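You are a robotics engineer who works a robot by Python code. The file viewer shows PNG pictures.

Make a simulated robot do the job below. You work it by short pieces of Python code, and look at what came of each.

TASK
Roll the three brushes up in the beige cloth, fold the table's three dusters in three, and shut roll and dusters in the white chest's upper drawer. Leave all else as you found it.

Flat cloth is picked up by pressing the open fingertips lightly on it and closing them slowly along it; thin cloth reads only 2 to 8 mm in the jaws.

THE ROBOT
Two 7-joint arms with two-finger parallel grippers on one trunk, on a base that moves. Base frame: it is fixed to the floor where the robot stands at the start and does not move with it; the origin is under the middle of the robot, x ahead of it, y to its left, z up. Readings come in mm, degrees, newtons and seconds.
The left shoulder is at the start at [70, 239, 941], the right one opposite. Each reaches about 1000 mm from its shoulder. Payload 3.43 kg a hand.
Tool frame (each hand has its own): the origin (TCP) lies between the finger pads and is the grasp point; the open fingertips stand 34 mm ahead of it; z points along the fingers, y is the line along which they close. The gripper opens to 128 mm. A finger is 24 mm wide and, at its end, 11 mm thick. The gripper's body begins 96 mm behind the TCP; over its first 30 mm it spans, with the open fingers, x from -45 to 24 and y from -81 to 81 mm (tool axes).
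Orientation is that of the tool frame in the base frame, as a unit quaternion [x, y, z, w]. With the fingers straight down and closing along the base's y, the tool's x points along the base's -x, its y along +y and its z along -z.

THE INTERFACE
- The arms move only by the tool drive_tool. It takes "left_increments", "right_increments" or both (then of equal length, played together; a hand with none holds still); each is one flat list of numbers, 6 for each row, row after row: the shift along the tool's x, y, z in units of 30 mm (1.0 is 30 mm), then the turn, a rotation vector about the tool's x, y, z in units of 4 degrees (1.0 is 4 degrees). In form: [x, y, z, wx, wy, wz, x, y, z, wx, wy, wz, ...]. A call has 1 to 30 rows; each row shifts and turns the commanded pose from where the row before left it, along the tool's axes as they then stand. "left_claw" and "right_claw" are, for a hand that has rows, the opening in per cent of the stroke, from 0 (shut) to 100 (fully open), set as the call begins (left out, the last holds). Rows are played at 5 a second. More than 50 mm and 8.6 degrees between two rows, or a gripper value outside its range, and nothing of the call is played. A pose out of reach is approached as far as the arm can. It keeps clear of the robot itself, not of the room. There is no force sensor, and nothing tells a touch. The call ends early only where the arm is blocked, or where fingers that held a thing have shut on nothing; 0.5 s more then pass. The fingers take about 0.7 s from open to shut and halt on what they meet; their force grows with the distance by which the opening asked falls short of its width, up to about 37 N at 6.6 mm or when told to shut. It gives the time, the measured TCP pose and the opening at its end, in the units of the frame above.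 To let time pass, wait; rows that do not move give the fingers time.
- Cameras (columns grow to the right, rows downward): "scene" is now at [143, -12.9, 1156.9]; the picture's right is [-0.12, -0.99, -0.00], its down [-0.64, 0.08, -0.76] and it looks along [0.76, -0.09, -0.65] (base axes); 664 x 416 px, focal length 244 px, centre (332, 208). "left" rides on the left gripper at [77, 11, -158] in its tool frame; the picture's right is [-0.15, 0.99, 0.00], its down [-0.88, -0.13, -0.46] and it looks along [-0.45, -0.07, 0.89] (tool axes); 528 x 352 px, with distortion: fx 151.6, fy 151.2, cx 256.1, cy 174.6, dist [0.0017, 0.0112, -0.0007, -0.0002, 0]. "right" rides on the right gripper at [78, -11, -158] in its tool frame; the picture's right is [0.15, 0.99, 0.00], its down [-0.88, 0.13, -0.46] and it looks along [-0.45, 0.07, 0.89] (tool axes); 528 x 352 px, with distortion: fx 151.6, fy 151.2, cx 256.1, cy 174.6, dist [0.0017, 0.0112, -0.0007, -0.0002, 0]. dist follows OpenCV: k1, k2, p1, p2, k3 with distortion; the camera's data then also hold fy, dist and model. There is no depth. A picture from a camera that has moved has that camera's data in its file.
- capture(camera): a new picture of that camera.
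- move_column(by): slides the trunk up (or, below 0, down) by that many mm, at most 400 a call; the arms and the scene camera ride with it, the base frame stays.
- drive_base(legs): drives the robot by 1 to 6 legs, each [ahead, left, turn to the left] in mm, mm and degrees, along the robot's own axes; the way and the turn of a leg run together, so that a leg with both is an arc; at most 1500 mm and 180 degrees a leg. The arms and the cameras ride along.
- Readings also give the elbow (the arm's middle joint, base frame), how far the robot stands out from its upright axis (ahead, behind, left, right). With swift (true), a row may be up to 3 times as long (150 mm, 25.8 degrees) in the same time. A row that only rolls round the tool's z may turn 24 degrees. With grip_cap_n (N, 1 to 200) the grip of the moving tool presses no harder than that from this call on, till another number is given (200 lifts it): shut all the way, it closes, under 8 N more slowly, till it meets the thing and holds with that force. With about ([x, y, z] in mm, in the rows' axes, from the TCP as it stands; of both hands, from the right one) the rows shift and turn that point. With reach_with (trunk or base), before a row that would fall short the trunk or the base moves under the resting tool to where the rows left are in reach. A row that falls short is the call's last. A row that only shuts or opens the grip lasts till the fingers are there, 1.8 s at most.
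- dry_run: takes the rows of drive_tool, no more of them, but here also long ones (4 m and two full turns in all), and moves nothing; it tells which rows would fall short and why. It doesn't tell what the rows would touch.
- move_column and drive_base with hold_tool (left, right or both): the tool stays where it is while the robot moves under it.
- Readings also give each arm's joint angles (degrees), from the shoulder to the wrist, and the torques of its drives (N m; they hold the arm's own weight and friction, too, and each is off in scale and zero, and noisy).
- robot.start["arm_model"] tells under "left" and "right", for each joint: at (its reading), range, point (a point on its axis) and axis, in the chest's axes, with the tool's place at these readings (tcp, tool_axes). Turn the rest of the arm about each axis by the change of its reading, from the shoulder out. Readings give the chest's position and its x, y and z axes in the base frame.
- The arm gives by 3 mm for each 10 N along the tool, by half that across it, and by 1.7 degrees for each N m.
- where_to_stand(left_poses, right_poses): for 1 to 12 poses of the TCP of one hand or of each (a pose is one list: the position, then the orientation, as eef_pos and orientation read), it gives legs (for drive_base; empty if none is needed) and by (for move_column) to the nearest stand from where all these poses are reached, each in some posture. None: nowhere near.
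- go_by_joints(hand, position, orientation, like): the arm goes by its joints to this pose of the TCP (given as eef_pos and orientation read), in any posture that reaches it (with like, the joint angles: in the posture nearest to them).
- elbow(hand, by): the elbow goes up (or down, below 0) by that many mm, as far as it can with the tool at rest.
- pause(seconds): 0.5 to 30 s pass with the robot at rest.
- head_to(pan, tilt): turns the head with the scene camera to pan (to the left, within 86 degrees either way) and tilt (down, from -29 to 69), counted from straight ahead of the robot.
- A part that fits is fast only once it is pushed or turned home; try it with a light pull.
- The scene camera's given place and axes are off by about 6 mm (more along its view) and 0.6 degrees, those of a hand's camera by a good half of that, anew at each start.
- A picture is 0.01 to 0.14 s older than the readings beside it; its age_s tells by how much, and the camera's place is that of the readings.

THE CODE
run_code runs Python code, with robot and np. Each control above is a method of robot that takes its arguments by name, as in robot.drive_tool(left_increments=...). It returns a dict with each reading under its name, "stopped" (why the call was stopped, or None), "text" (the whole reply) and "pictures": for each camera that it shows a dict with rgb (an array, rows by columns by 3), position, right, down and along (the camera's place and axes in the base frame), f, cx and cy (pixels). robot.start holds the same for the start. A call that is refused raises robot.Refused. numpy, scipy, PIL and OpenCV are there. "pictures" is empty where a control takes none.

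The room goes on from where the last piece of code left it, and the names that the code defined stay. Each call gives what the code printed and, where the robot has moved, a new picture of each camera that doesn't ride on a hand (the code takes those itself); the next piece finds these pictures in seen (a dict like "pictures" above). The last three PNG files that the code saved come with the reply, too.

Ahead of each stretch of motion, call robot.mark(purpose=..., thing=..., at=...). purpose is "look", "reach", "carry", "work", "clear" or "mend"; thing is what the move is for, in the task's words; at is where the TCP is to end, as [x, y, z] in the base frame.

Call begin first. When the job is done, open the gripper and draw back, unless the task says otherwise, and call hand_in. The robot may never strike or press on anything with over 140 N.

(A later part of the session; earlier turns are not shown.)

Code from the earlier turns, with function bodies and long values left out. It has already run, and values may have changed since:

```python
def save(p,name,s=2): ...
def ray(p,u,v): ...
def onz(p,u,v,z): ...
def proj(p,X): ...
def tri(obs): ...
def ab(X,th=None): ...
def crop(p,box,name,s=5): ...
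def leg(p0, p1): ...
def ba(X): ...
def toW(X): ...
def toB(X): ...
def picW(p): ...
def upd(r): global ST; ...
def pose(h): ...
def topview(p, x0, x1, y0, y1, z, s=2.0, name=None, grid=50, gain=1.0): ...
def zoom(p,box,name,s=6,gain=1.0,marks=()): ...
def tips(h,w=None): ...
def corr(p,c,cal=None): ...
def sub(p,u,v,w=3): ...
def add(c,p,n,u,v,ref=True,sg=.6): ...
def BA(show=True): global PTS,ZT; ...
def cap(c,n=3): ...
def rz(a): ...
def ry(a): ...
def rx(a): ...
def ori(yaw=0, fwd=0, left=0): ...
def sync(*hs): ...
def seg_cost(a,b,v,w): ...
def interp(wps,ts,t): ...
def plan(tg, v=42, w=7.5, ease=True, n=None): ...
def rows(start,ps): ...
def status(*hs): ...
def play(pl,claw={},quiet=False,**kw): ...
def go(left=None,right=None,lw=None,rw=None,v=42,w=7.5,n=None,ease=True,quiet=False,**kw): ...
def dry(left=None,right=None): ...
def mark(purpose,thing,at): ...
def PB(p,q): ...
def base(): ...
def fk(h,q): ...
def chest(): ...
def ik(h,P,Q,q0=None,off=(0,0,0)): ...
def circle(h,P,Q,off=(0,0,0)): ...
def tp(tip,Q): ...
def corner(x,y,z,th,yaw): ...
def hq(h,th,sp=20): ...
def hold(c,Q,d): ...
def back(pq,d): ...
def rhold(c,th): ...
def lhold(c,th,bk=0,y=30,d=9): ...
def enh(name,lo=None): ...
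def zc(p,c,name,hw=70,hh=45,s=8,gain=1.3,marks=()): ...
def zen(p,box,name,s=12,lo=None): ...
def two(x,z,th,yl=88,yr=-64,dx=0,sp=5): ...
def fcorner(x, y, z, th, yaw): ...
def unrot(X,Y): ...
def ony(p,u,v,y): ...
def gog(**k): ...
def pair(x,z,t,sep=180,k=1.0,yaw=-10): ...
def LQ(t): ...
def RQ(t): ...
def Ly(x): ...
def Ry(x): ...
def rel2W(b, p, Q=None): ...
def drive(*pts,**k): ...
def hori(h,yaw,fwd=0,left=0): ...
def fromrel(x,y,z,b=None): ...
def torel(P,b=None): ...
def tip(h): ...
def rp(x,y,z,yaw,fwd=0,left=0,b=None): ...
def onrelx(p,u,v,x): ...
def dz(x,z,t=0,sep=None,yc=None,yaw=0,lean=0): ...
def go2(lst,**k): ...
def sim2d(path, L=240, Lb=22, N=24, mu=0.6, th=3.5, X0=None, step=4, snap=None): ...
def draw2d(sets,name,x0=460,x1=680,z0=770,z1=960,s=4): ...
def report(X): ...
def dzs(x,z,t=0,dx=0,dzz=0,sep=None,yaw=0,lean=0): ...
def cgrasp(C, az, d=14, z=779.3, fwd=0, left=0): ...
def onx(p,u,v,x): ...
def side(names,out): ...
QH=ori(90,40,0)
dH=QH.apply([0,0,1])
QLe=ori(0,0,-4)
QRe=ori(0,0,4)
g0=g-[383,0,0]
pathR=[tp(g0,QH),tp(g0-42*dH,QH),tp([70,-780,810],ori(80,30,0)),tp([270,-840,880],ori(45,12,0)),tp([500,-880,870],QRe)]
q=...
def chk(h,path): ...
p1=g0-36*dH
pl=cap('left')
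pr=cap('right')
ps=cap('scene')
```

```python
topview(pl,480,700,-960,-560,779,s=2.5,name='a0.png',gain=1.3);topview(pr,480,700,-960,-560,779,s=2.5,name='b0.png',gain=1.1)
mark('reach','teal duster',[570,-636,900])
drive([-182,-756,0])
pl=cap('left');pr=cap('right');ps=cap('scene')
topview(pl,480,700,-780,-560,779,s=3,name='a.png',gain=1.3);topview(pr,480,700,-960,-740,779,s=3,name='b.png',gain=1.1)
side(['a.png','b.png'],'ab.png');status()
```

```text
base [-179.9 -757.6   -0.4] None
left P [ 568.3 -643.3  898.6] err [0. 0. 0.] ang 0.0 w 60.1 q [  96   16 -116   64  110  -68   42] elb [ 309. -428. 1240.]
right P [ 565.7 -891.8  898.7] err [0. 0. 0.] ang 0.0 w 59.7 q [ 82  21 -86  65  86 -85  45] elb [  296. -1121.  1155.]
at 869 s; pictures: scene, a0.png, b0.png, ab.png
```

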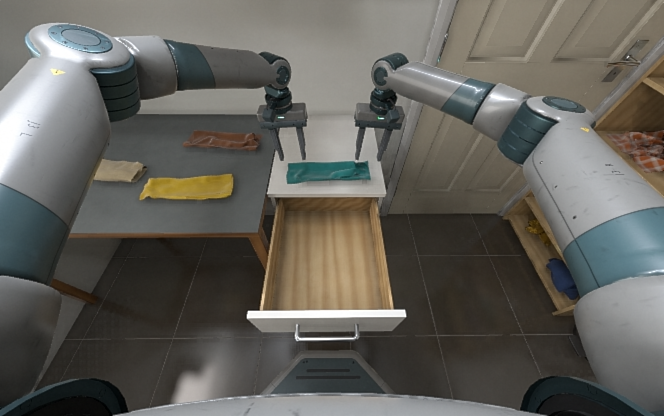

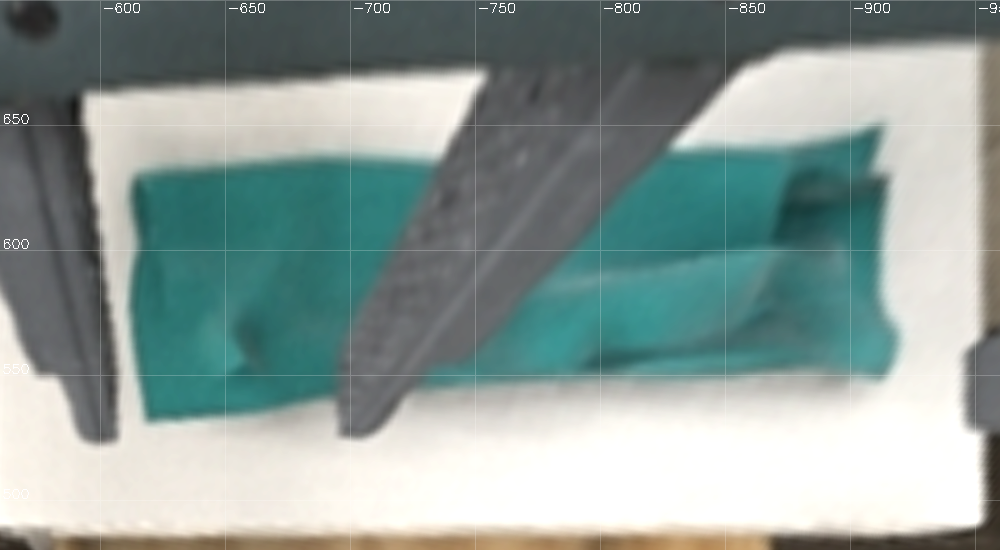

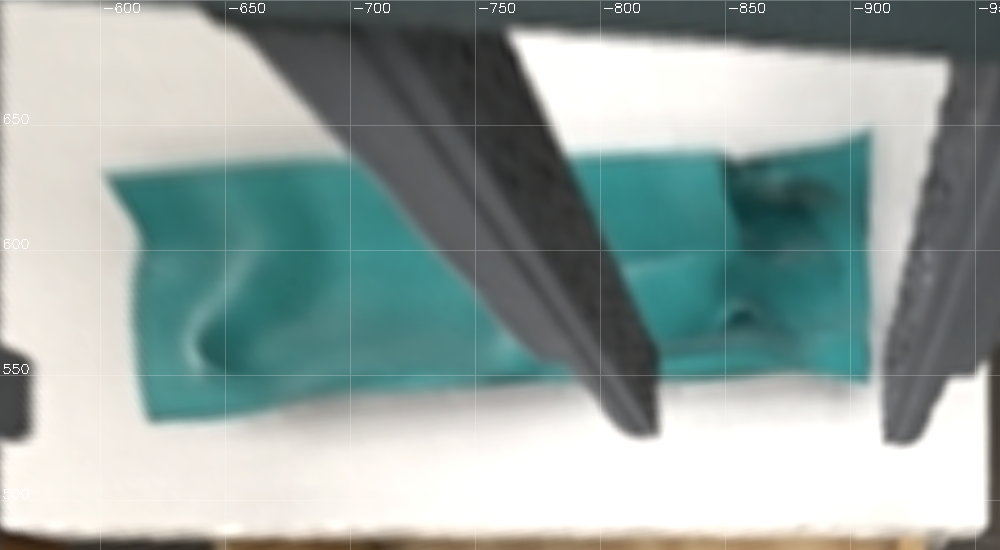

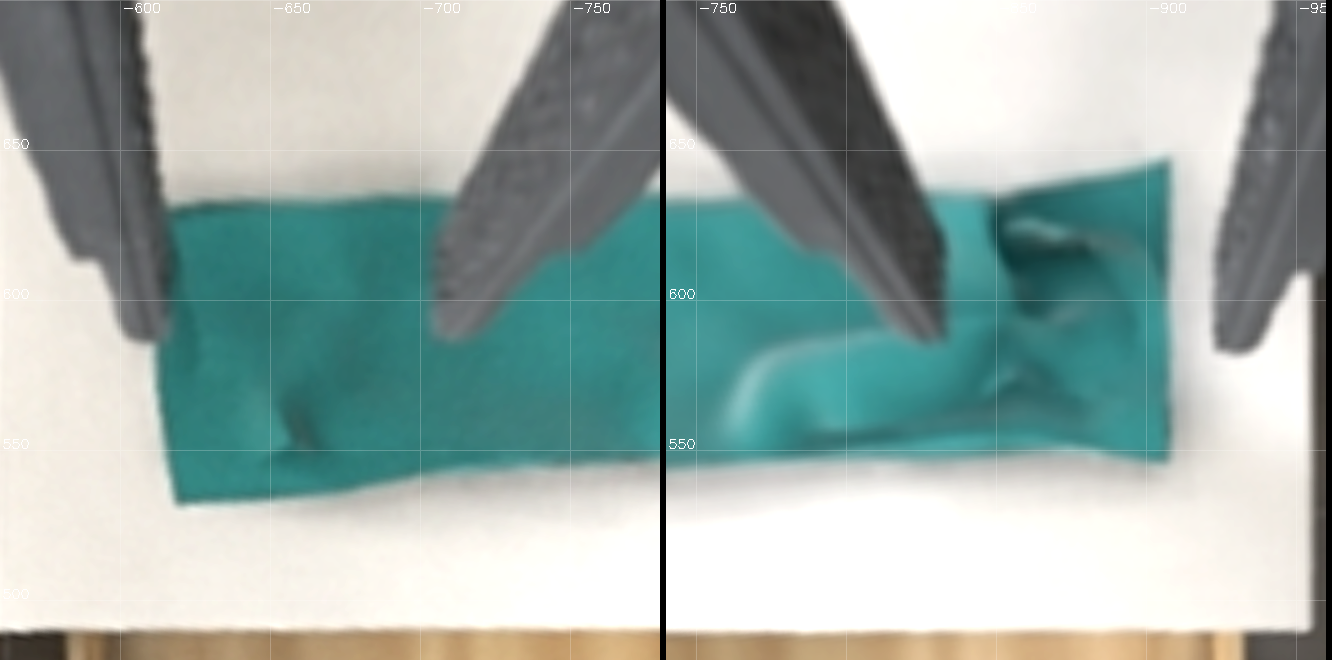

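```python
zc(pr,[594,-870,782],'a.png',hw=50,hh=32,s=10,gain=1.3);zc(pl,[594,-850,782],'b.png',hw=50,hh=32,s=10,gain=1.5);zc(ps,[594,-820,782],'c.png',hw=40,hh=22,s=12,gain=1.4)
```

```text
at 869 s; pictures: a.png, b.png, c.png
```

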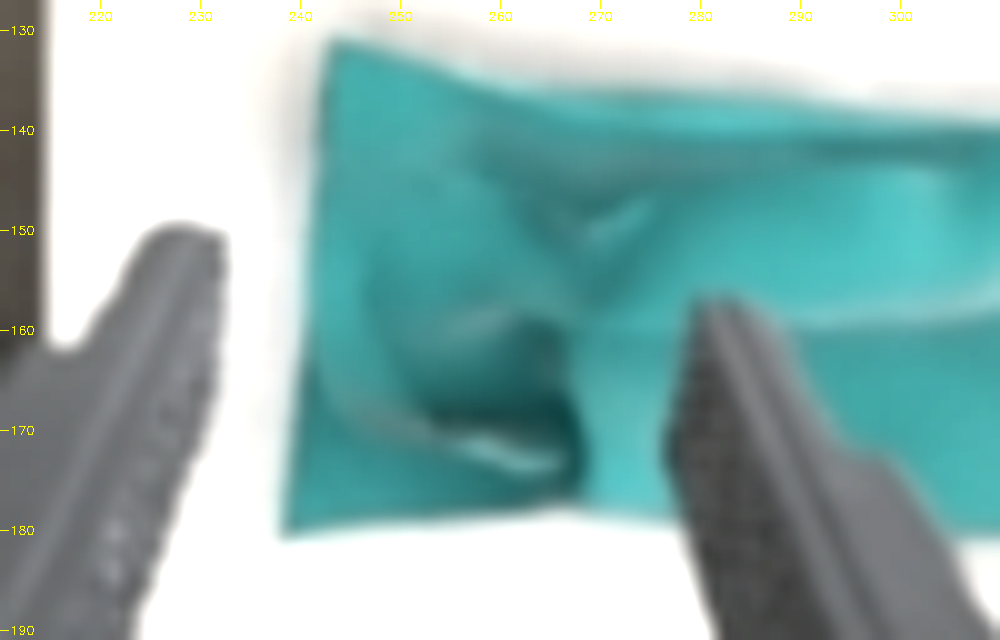

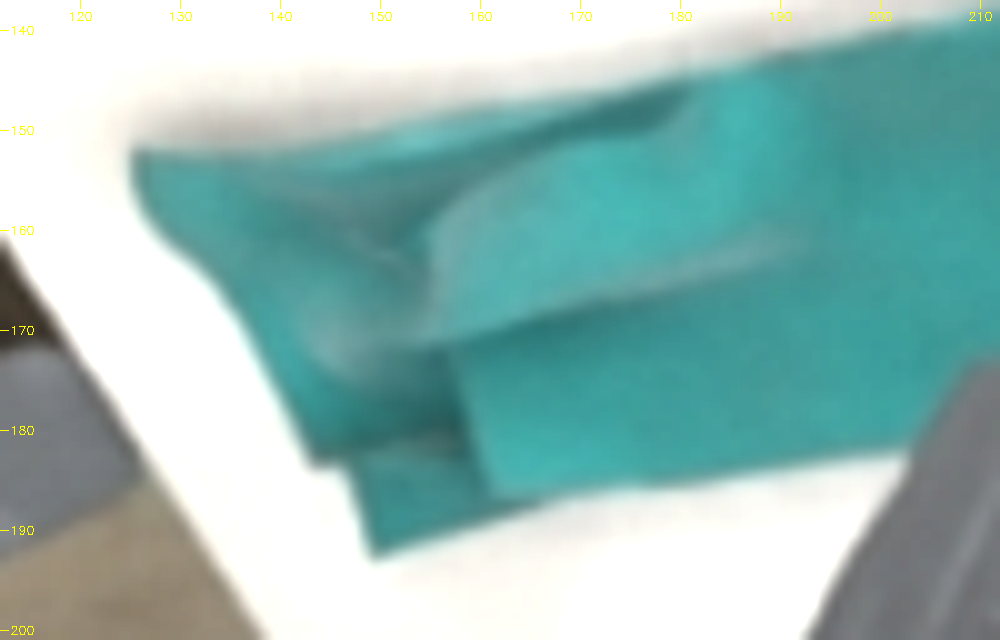

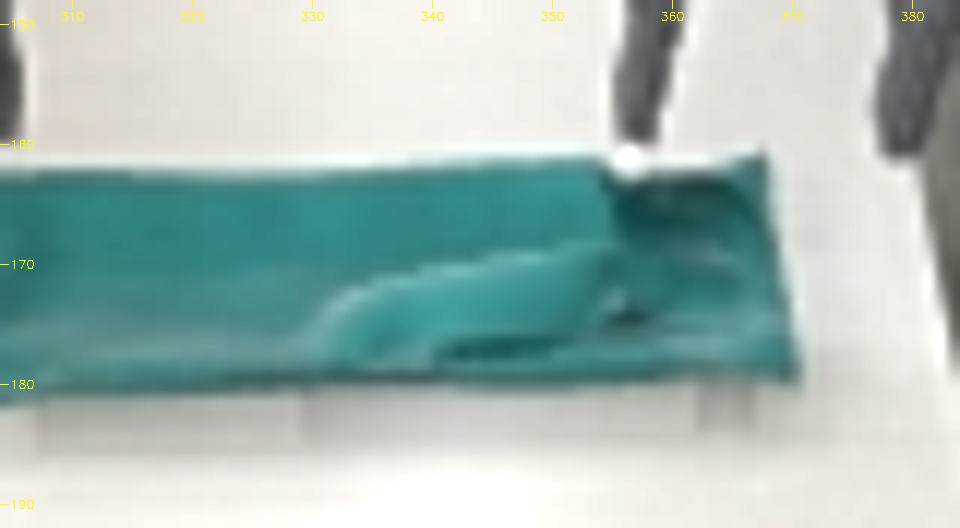

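```python
def SP(c,sep,z,yaw=0,fwd=0,lean=4):
    # strip pose: centre c=(x,y), tips sep apart along the strip
    u=rz(yaw).apply([0,1,0]);C=np.array([c[0],c[1],z],float)
    return tp(C+u*sep/2,rz(yaw)*ori(0,fwd,-lean)),tp(C-u*sep/2,rz(yaw)*ori(0,fwd,lean))
cT=(587.5,-761);yT=3
dry(left=[SP(cT,246,779.5,yT)[0]],right=[SP(cT,246,779.5,yT)[1]])
mark('reach','teal duster',[581,-638,813])
go2([SP(cT,246,800,yT)],v=35,quiet=True)
go2([SP(cT,246,779.5,yT)],n=4)
print(tip('left'),tip('right'))
pl=cap('left');pr=cap('right')
zc(pl,[581,-638,780],'a.png',hw=70,hh=45,s=5);zc(pr,[594,-884,780],'b.png',hw=70,hh=45,s=5);side(['a.png','b.png'],'ab.png')
```

```text
every row is in reach
left P [ 580.3 -636.2  817.2] err [-0.6 -0.4  3.8] ang 0.3 w 60.1 q [  88   14 -118   55  108  -64   41] elb [ 313. -449. 1183.]
right P [ 593.2 -885.6  816.4] err [-0.9  0.6  3. ] ang 0.4 w 59.7 q [ 76  14 -86  49  83 -79  32] elb [  300. -1069.  1110.]
[ 580.5 -638.3  783.3] [ 593.  -883.   782.5]
at 872 s; pictures: scene, ab.png
```

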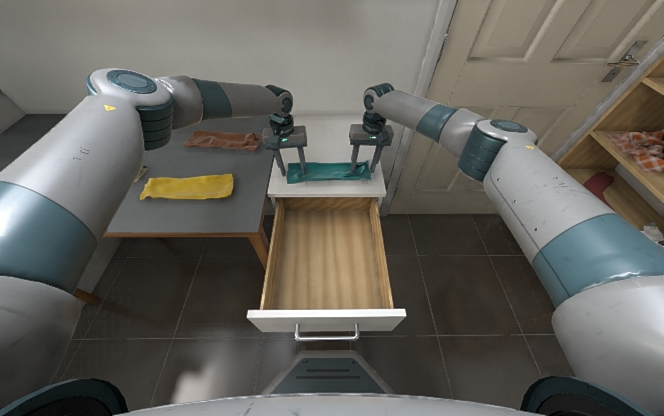

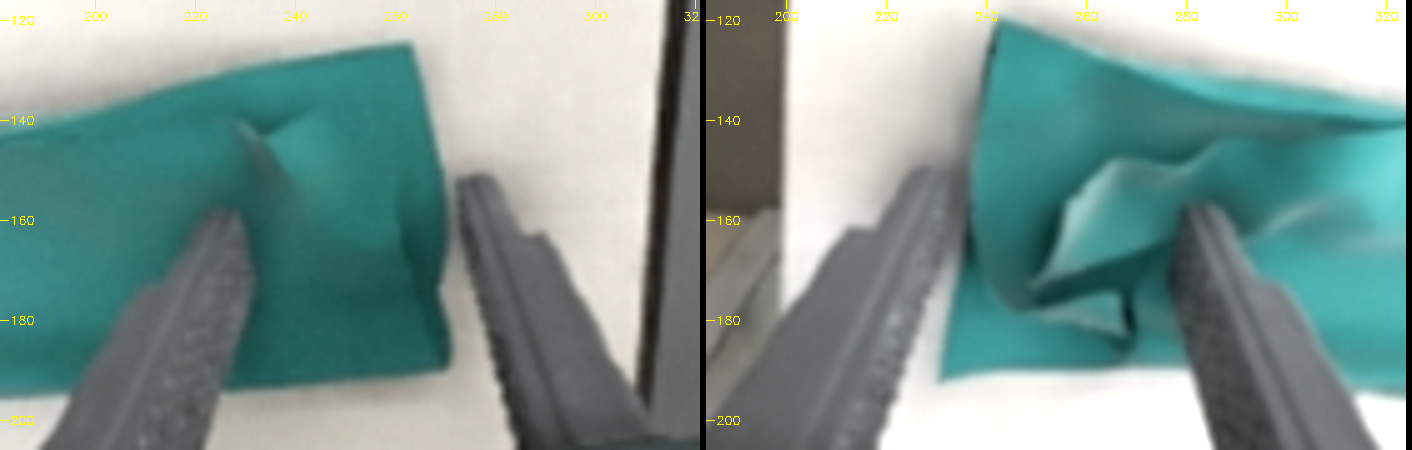

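```python
mark('work','teal duster',[582,-661,815])
go2([SP(cT,220,780.6,yT)],lw=33,rw=33,n=3,grip_cap_n=20)
gog(left=[SP(cT,200,780.6,yT)[0]],right=[SP(cT,200,780.6,yT)[1]],lw=0,rw=0,n=5,ease=False,grip_cap_n=9)
gog(left=[SP(cT,200,783,yT)[0]],right=[SP(cT,200,783,yT)[1]],n=4,ease=False)
pl=cap('left');pr=cap('right')
zc(pl,[582,-661,780],'a.png',hw=70,hh=45,s=5);zc(pr,[593,-861,780],'b.png',hw=70,hh=45,s=5);side(['a.png','b.png'],'ab.png')
```

```text
left P [ 582.  -647.2  816.3] err [0.3 1.5 1.8] ang 0.3 w 31.6 q [  88   12 -117   54  108  -64   42] elb [ 315. -458. 1180.]
right P [ 593.1 -872.3  815.3] err [-0.3  0.9  0.8] ang 0.1 w 32.5 q [ 76  12 -86  48  83 -79  33] elb [  302. -1058.  1110.]
left P [ 582.2 -659.6  816. ] err [ 0.  -0.8  1.5] ang 0.2 w 12.4 q [  88   11 -117   53  108  -64   42] elb [ 316. -467. 1178.]
right P [ 593.2 -863.6  816.2] err [ 0.4 -0.3  1.7] ang 0.1 w 13.5 q [ 76  11 -86  48  82 -79  33] elb [  303. -1051.  1110.]
left P [ 582.2 -658.6  817.5] err [0.  0.1 0.6] ang 0.4 w 12.4 q [  88   11 -117   54  108  -65   42] elb [ 316. -465. 1179.]
right P [ 593.4 -862.9  818.6] err [0.6 0.3 1.7] ang 0.1 w 8.7 q [ 76  11 -86  48  82 -80  33] elb [  303. -1051.  1111.]
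at 877 s; pictures: scene, ab.png
```

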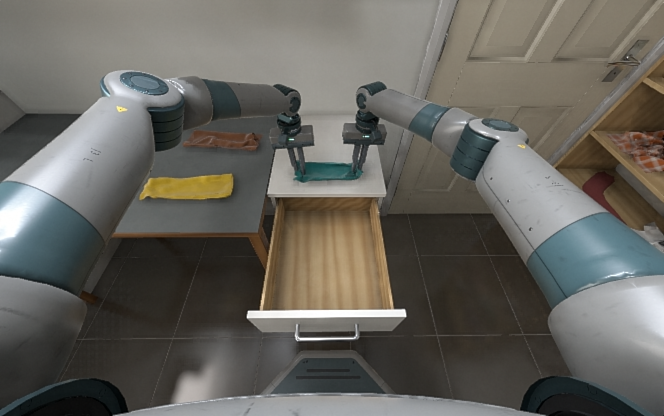

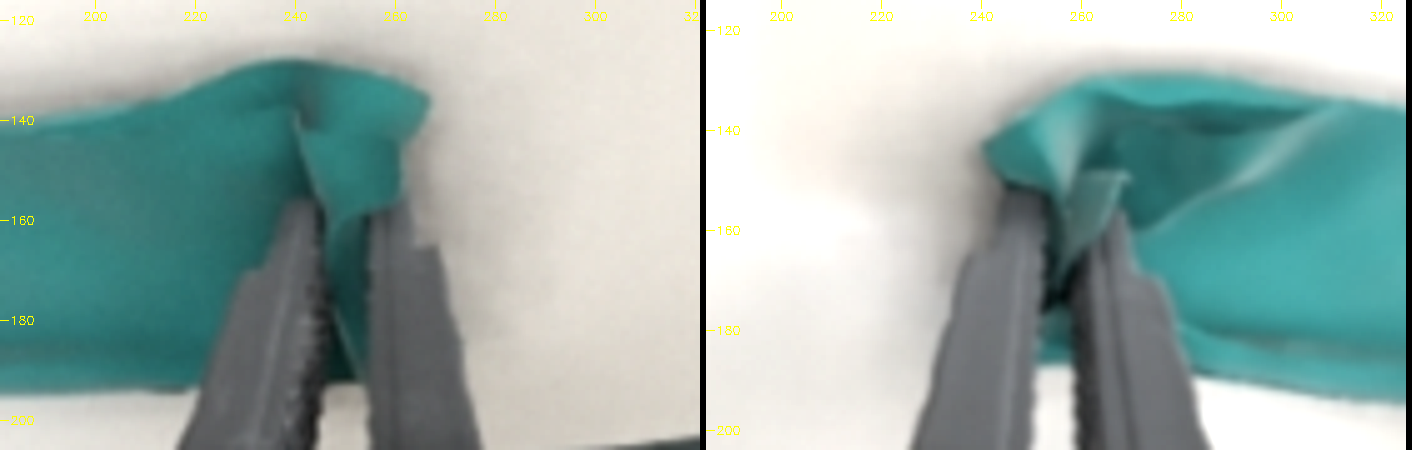

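```python
mark('carry','teal duster',[470,-656,636])
gog(left=[SP(cT,200,788,yT)[0]],right=[SP(cT,200,788,yT)[1]],n=3,ease=False,grip_cap_n=12)
gog(left=[SP((580,-760),200,830,2)[0]],right=[SP((580,-760),200,830,2)[1]],n=5)
pl=cap('left');pr=cap('right');ps=cap('scene')
zc(pl,[578,-690,830],'a.png',hw=100,hh=60,s=4);zc(pr,[584,-830,830],'b.png',hw=100,hh=60,s=4);side(['a.png','b.png'],'ab.png');zc(ps,[580,-760,820],'c.png',hw=60,hh=35,s=10)
```

```text
left P [ 581.8 -659.2  822.3] err [-0.4 -0.5  0.4] ang 0.3 w 11.7 q [  89   12 -117   55  108  -64   43] elb [ 316. -463. 1184.]
right P [ 593.1 -863.3  822. ] err [ 0.2 -0.1  0.1] ang 0.2 w 4.2 q [ 77  12 -86  49  82 -80  34] elb [  302. -1055.  1113.]
left P [ 576.2 -657.4  864.3] err [-0.2  0.2  0.4] ang 0.2 w 11.7 q [  93   14 -117   60  109  -66   44] elb [ 315. -448. 1216.]
right P [ 583.4 -862.4  864. ] err [-0.1 -0.1  0.1] ang 0.3 w 4.2 q [ 80  14 -87  56  84 -82  39] elb [  305. -1075.  1137.]
at 879 s; pictures: scene, ab.png, c.png
```

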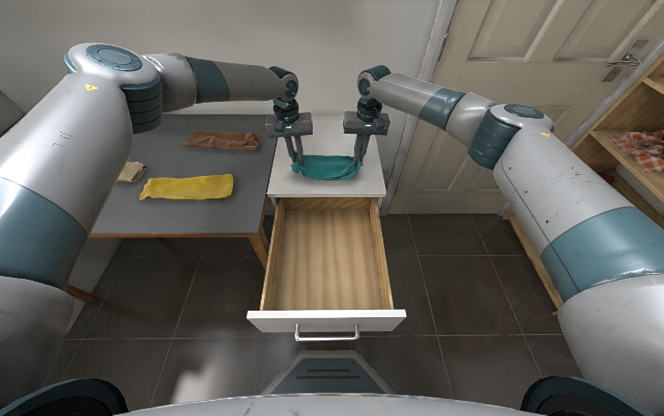

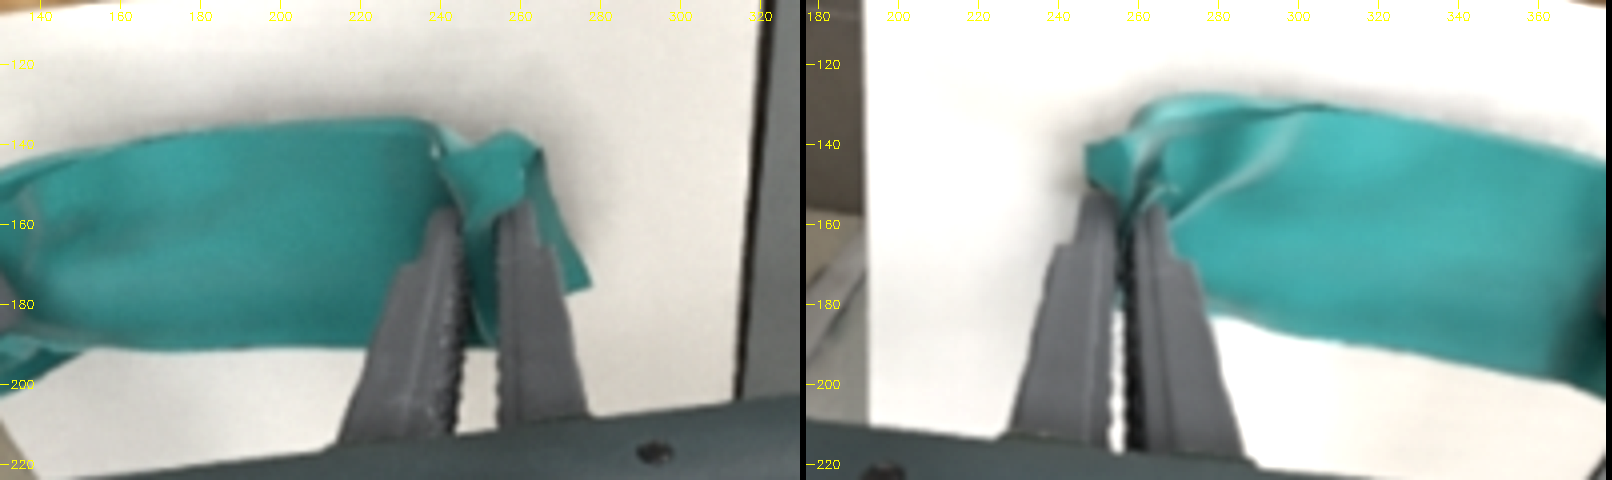

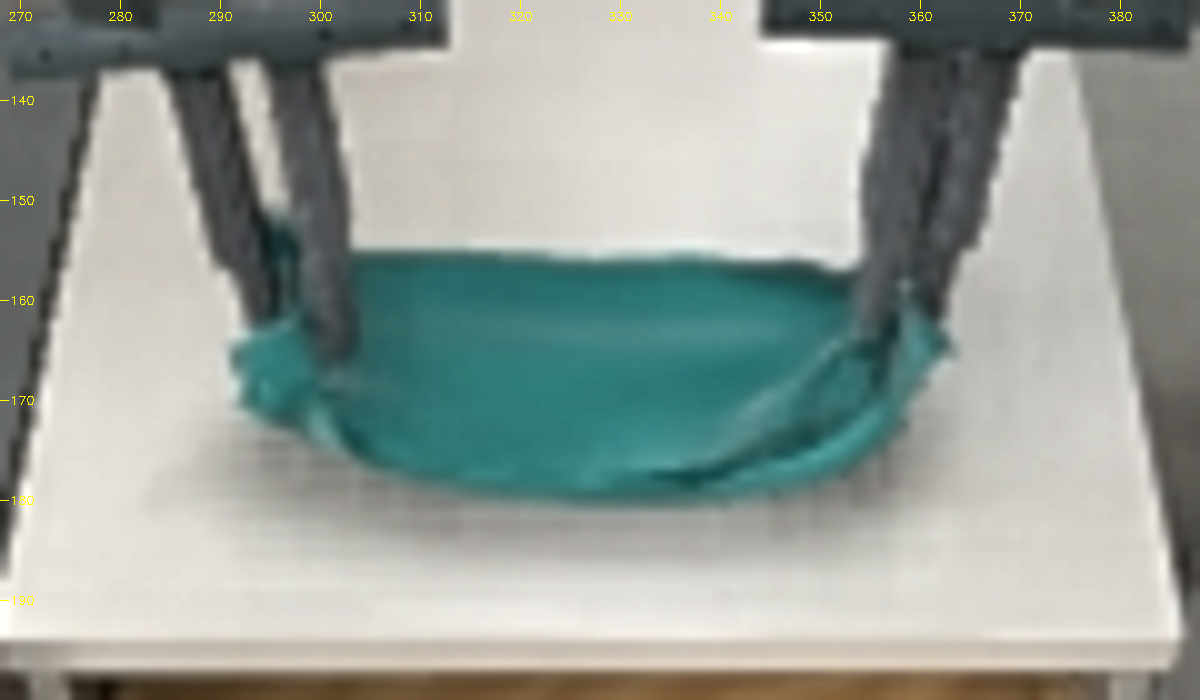

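```python
print(onz(pl,277.5,176,779),onz(pl,277.5,176,800),onz(pl,265,141,779),onz(pl,265,141,815))
zoom(pl,(100,110,300,220),'a.png',s=6,gain=1.5);zoom(pr,(230,110,430,230),'b.png',s=6,gain=1.2)
```

```text
[ 628.9 -623.2  779. ] [ 617.5 -623.9  800. ] [ 562.2 -640.3  779. ] [ 552.4 -639.   815. ]
at 879 s; pictures: a.png, b.png
```

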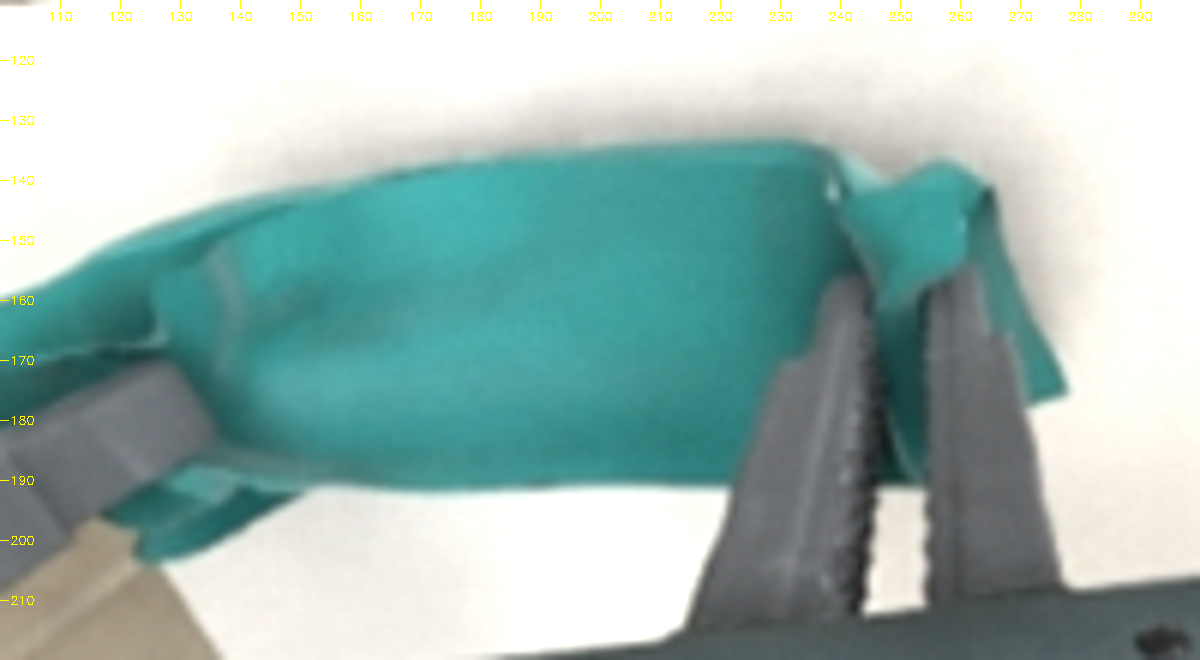

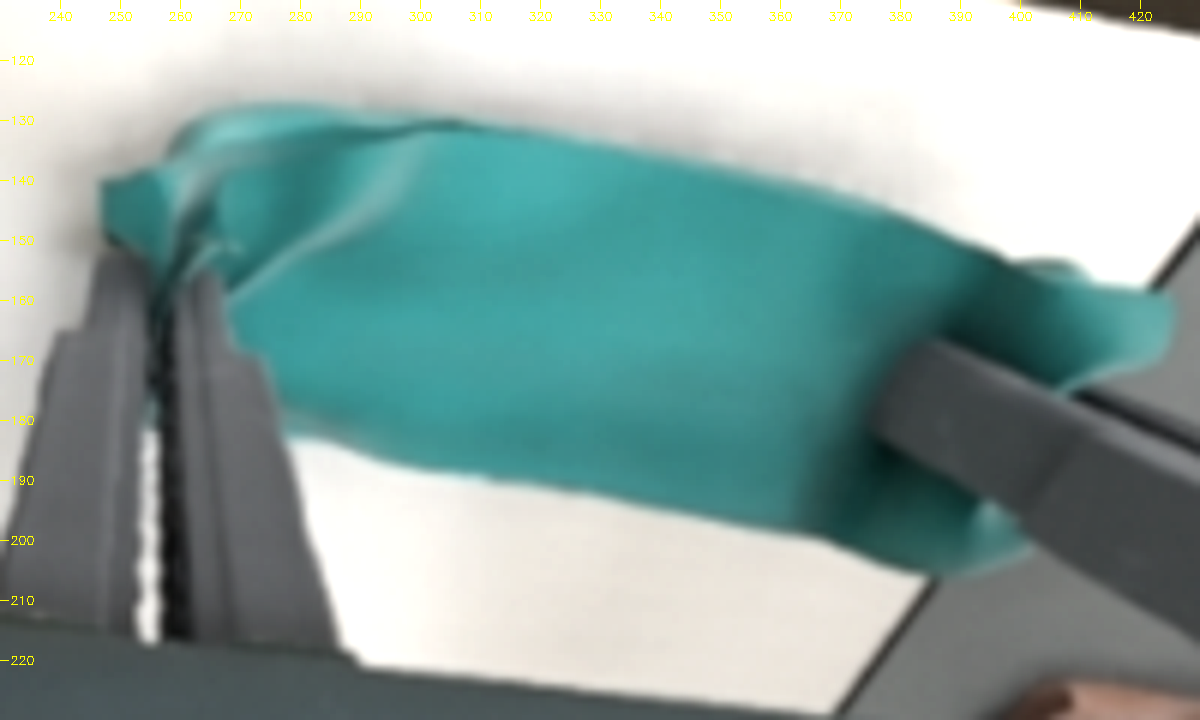

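```python
mark('carry','teal duster',[390,-656,634])
go2([SP((500,-757),202,838,1),SP((425,-756),204,835,0,0,2),SP((420,-756),204,770,0,0,0)],v=28)
pl=cap('left');pr=cap('right');ps=cap('scene')
zc(pl,[420,-720,750],'a.png',hw=110,hh=65,s=4);zc(pr,[420,-790,750],'b.png',hw=110,hh=65,s=4);side(['a.png','b.png'],'ab.png');zc(ps,[420,-756,740],'c.png',hw=70,hh=45,s=8)
```

```text
left P [ 419.8 -654.1  804.1] err [-0.2 -0.1  0.1] ang 0.4 w 11.7 q [  96   20 -126   96   92  -55   73] elb [ 301. -396. 1233.]
right P [ 418.9 -858.2  804.3] err [-1.1 -0.2  0.3] ang 0.3 w 4.3 q [ 74  26 -93  95  75 -81  70] elb [  271. -1160.  1100.]
at 885 s; pictures: scene, ab.png, c.png
```

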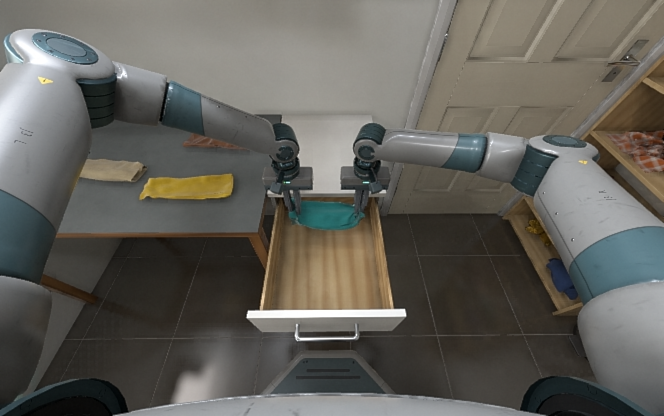

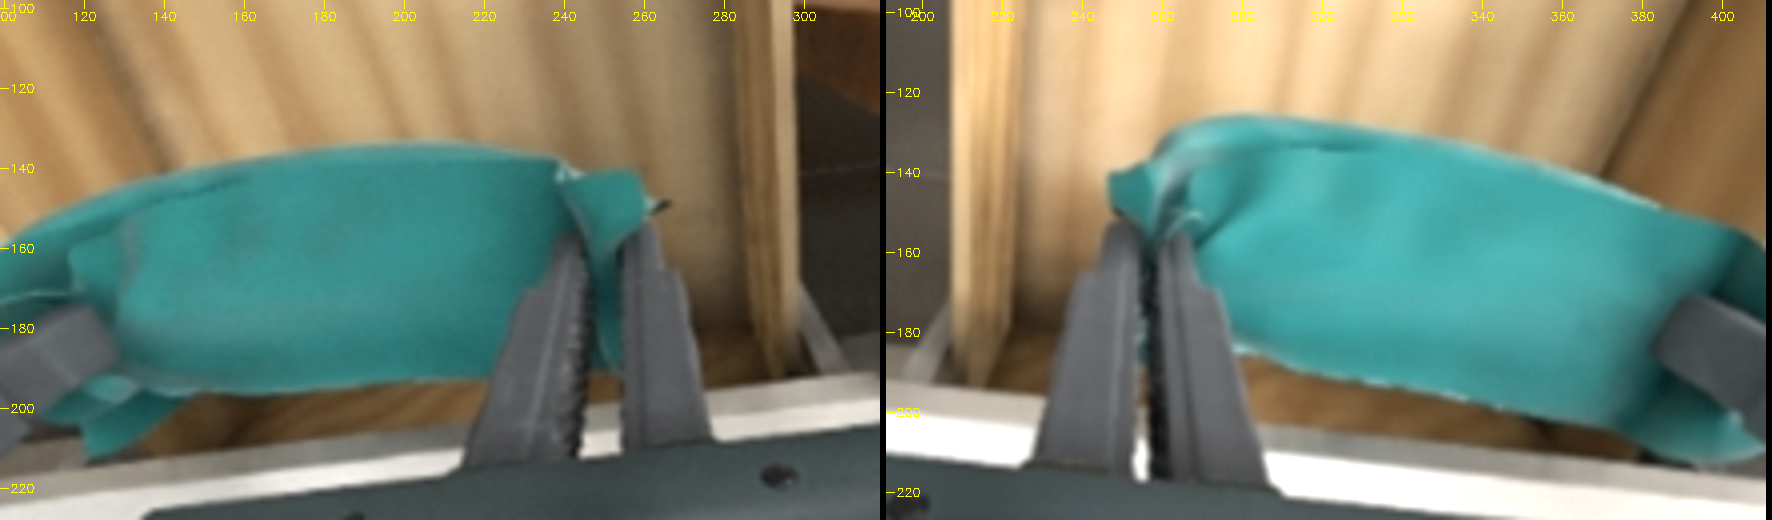

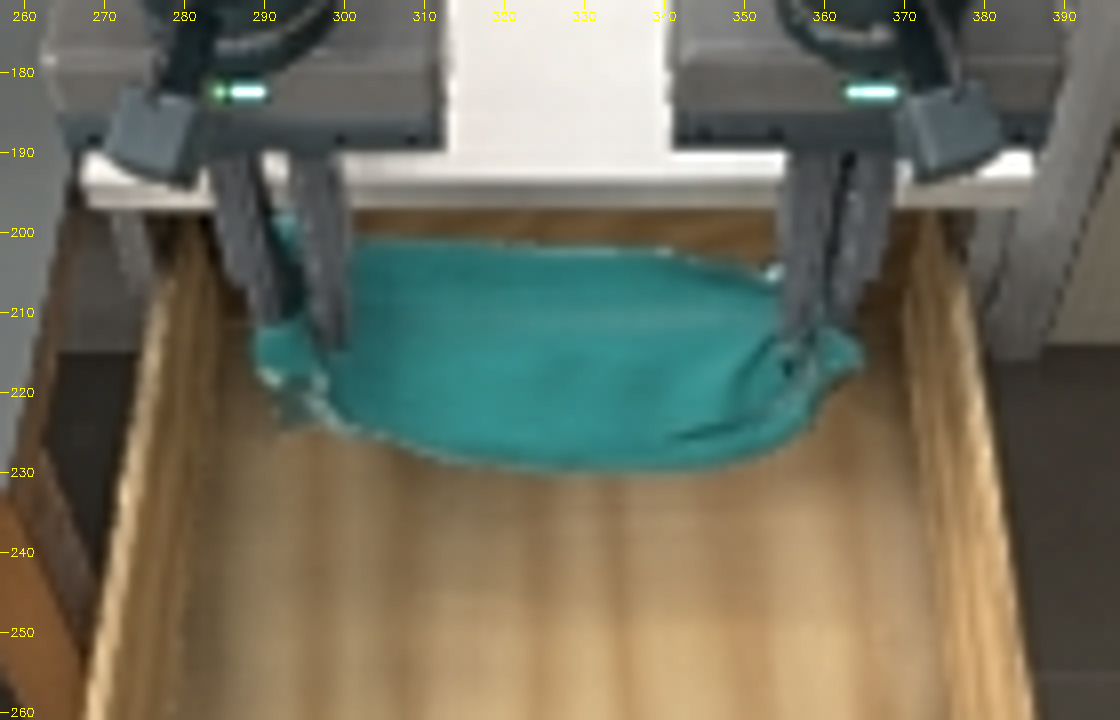

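```python
print(tri([(pl,266.5,149,),(ps,291.5,224.5)]))
for z in (740,720,700,680,660): print(z,onz(pl,266.5,149,z),onz(ps,291.5,224.5,z))
zoom(pl,(225,125,285,175),'a.png',s=14,gain=1.6);zoom(ps,(280,205,310,232),'b.png',s=24,gain=1.6);zoom(pr,(370,135,440,220),'c.png',s=10,gain=1.2)
```

```text
(array([ 435.6, -629.3,  671.8]), [array([ 0.1, -0. ]), array([ 0., -0.])])
740 [ 413.4 -630.7  740. ] [ 390.8 -641.5  740. ]
720 [ 419.9 -630.4  720. ] [ 403.9 -637.9  720. ]
700 [ 426.4 -630.   700. ] [ 417.  -634.3  700. ]
680 [ 433.  -629.6  680. ] [ 430.1 -630.7  680. ]
660 [ 439.5 -629.2  660. ] [ 443.2 -627.1  660. ]
at 885 s; pictures: a.png, b.png, c.png
```

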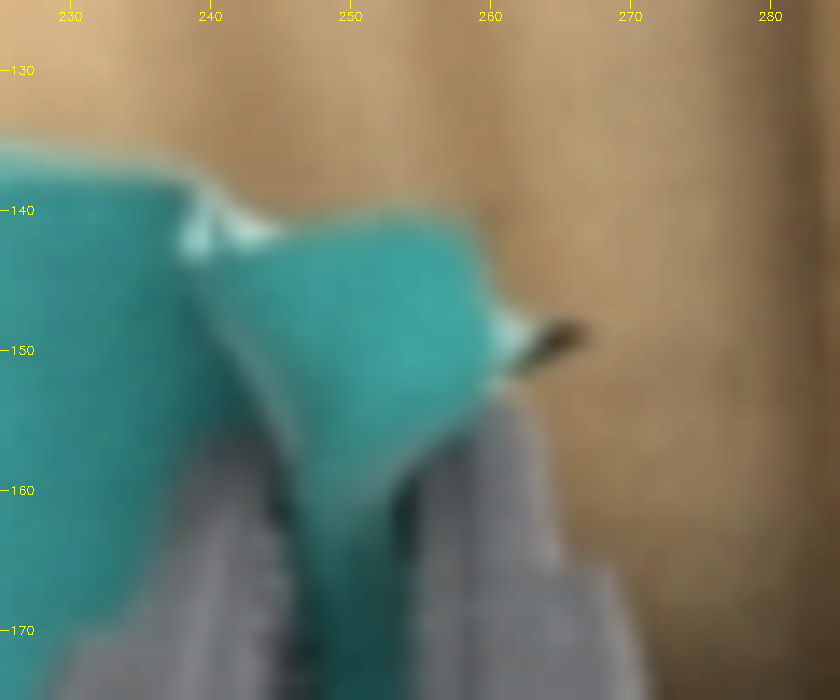

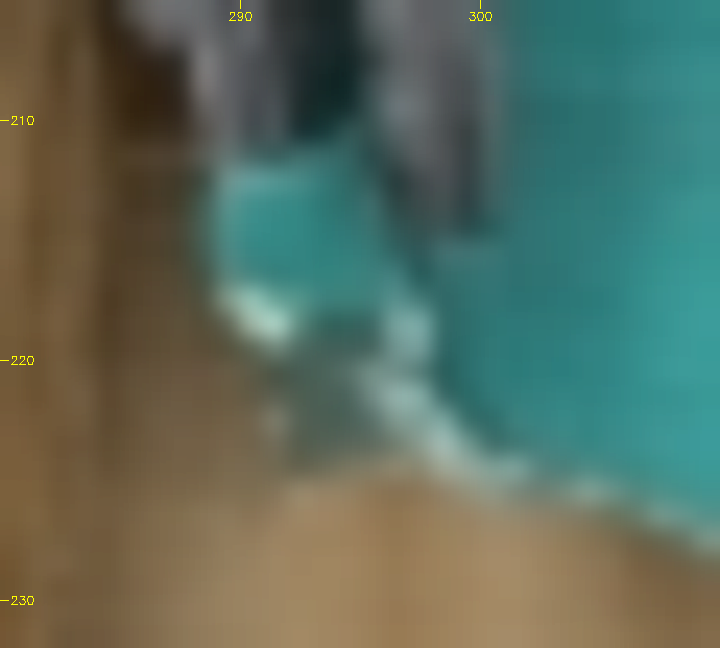

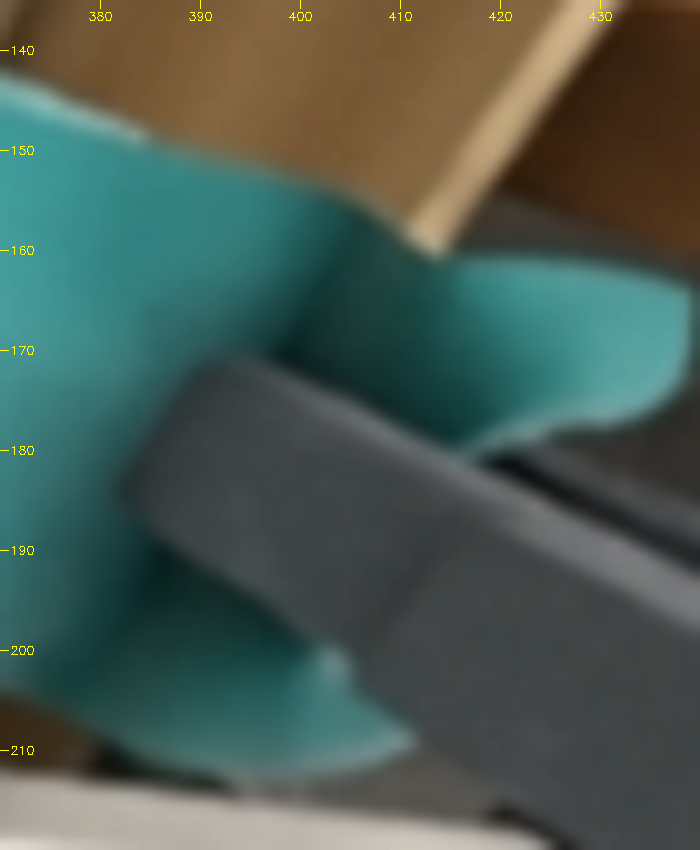

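```python
path=[SP((428,-757),204,725,0,10,0),SP((483,-757),204,704,0,22,0),SP((476,-757),204,670,0,19,0),SP((460,-757),204,632,0,13,0),SP((446,-757),204,607,0,8,0)]
dry(left=[a for a,b in path],right=[b for a,b in path])
mark('carry','teal duster',[442,-655,640])
go2(path,v=20,w=4)
pl=cap('left');pr=cap('right');ps=cap('scene')
zc(pl,[446,-700,600],'a.png',hw=110,hh=65,s=4);zc(pr,[446,-810,600],'b.png',hw=110,hh=65,s=4);side(['a.png','b.png'],'ab.png');zc(ps,[446,-756,620],'c.png',hw=70,hh=45,s=8)
```

```text
every row is in reach
left P [ 441.4 -655.1  640.5] err [ 0.1 -0.1 -0.2] ang 0.1 w 11.7 q [  75   18 -122   81   69  -50   78] elb [ 289. -416. 1087.]
right P [ 441.3 -859.3  641.2] err [ 0.1 -0.3  0.5] ang 0.5 w 4.3 q [ 62  22 -99  81  58 -65  68] elb [  248. -1128.  1014.]
at 892 s; pictures: scene, ab.png, c.png
```

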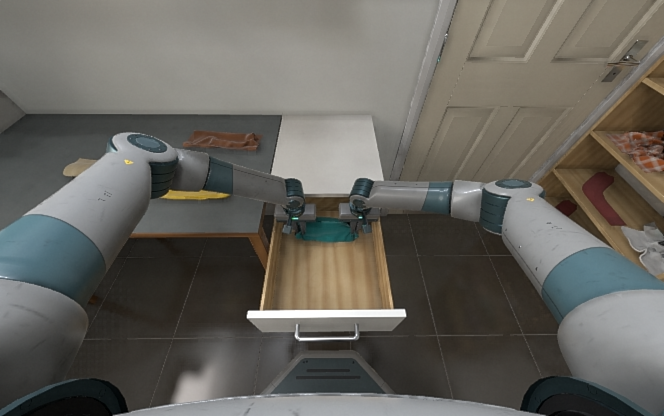

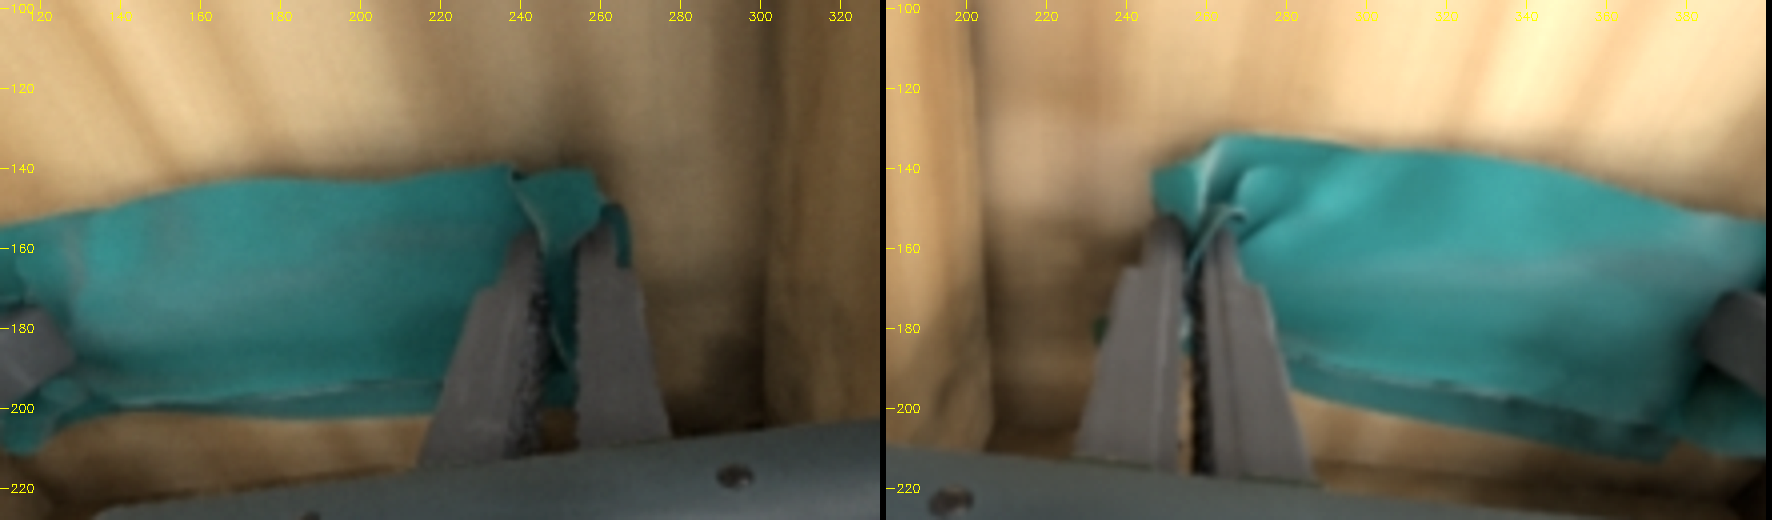

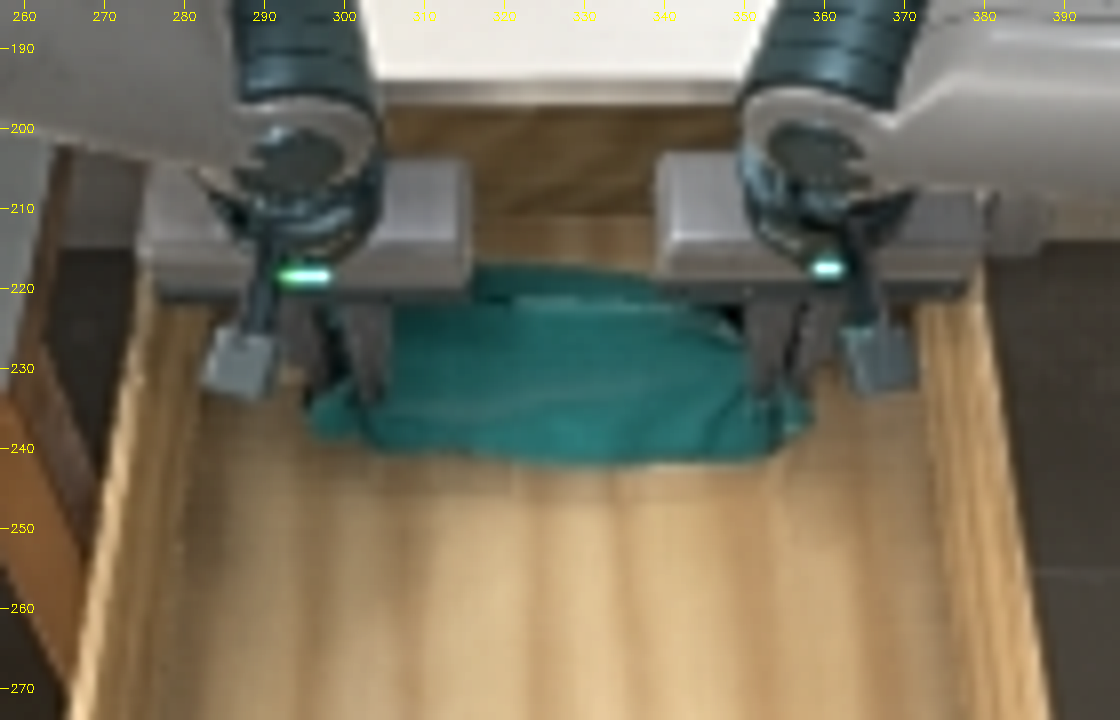

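```python
topview(pl,360,560,-940,-570,597,s=3,name='a.png',gain=1.6);topview(pr,360,560,-940,-570,597,s=3,name='b.png',gain=1.4);topview(ps,360,560,-940,-570,597,s=3,name='c.png',gain=1.4)
print(tri([(pl,190,196),(pr,330,196.5)]))
for (u,v) in [(200,194.5),(200,202)]:print([onz(pl,u,v,z).round() for z in (597,607,617)])
for (u,v) in [(330,221.3),(330,217.5),(330,242)]:print([onz(ps,u,v,z).round() for z in (597,607,617)])
```

```text
(array([ 476.2, -749.9,  625.8]), [array([-0.1, -0.5]), array([-0. ,  0.6])])
[array([ 501., -752.,  597.]), array([ 492., -746.,  607.]), array([ 484., -740.,  617.])]
[array([ 518., -759.,  597.]), array([ 508., -752.,  607.]), array([ 499., -746.,  617.])]
[array([ 500., -767.,  597.]), array([ 493., -767.,  607.]), array([ 486., -767.,  617.])]
[array([ 518., -767.,  597.]), array([ 511., -767.,  607.]), array([ 504., -767.,  617.])]
[array([ 406., -766.,  597.]), array([ 401., -766.,  607.]), array([ 395., -766.,  617.])]
at 892 s; pictures: a.png, b.png, c.png
```

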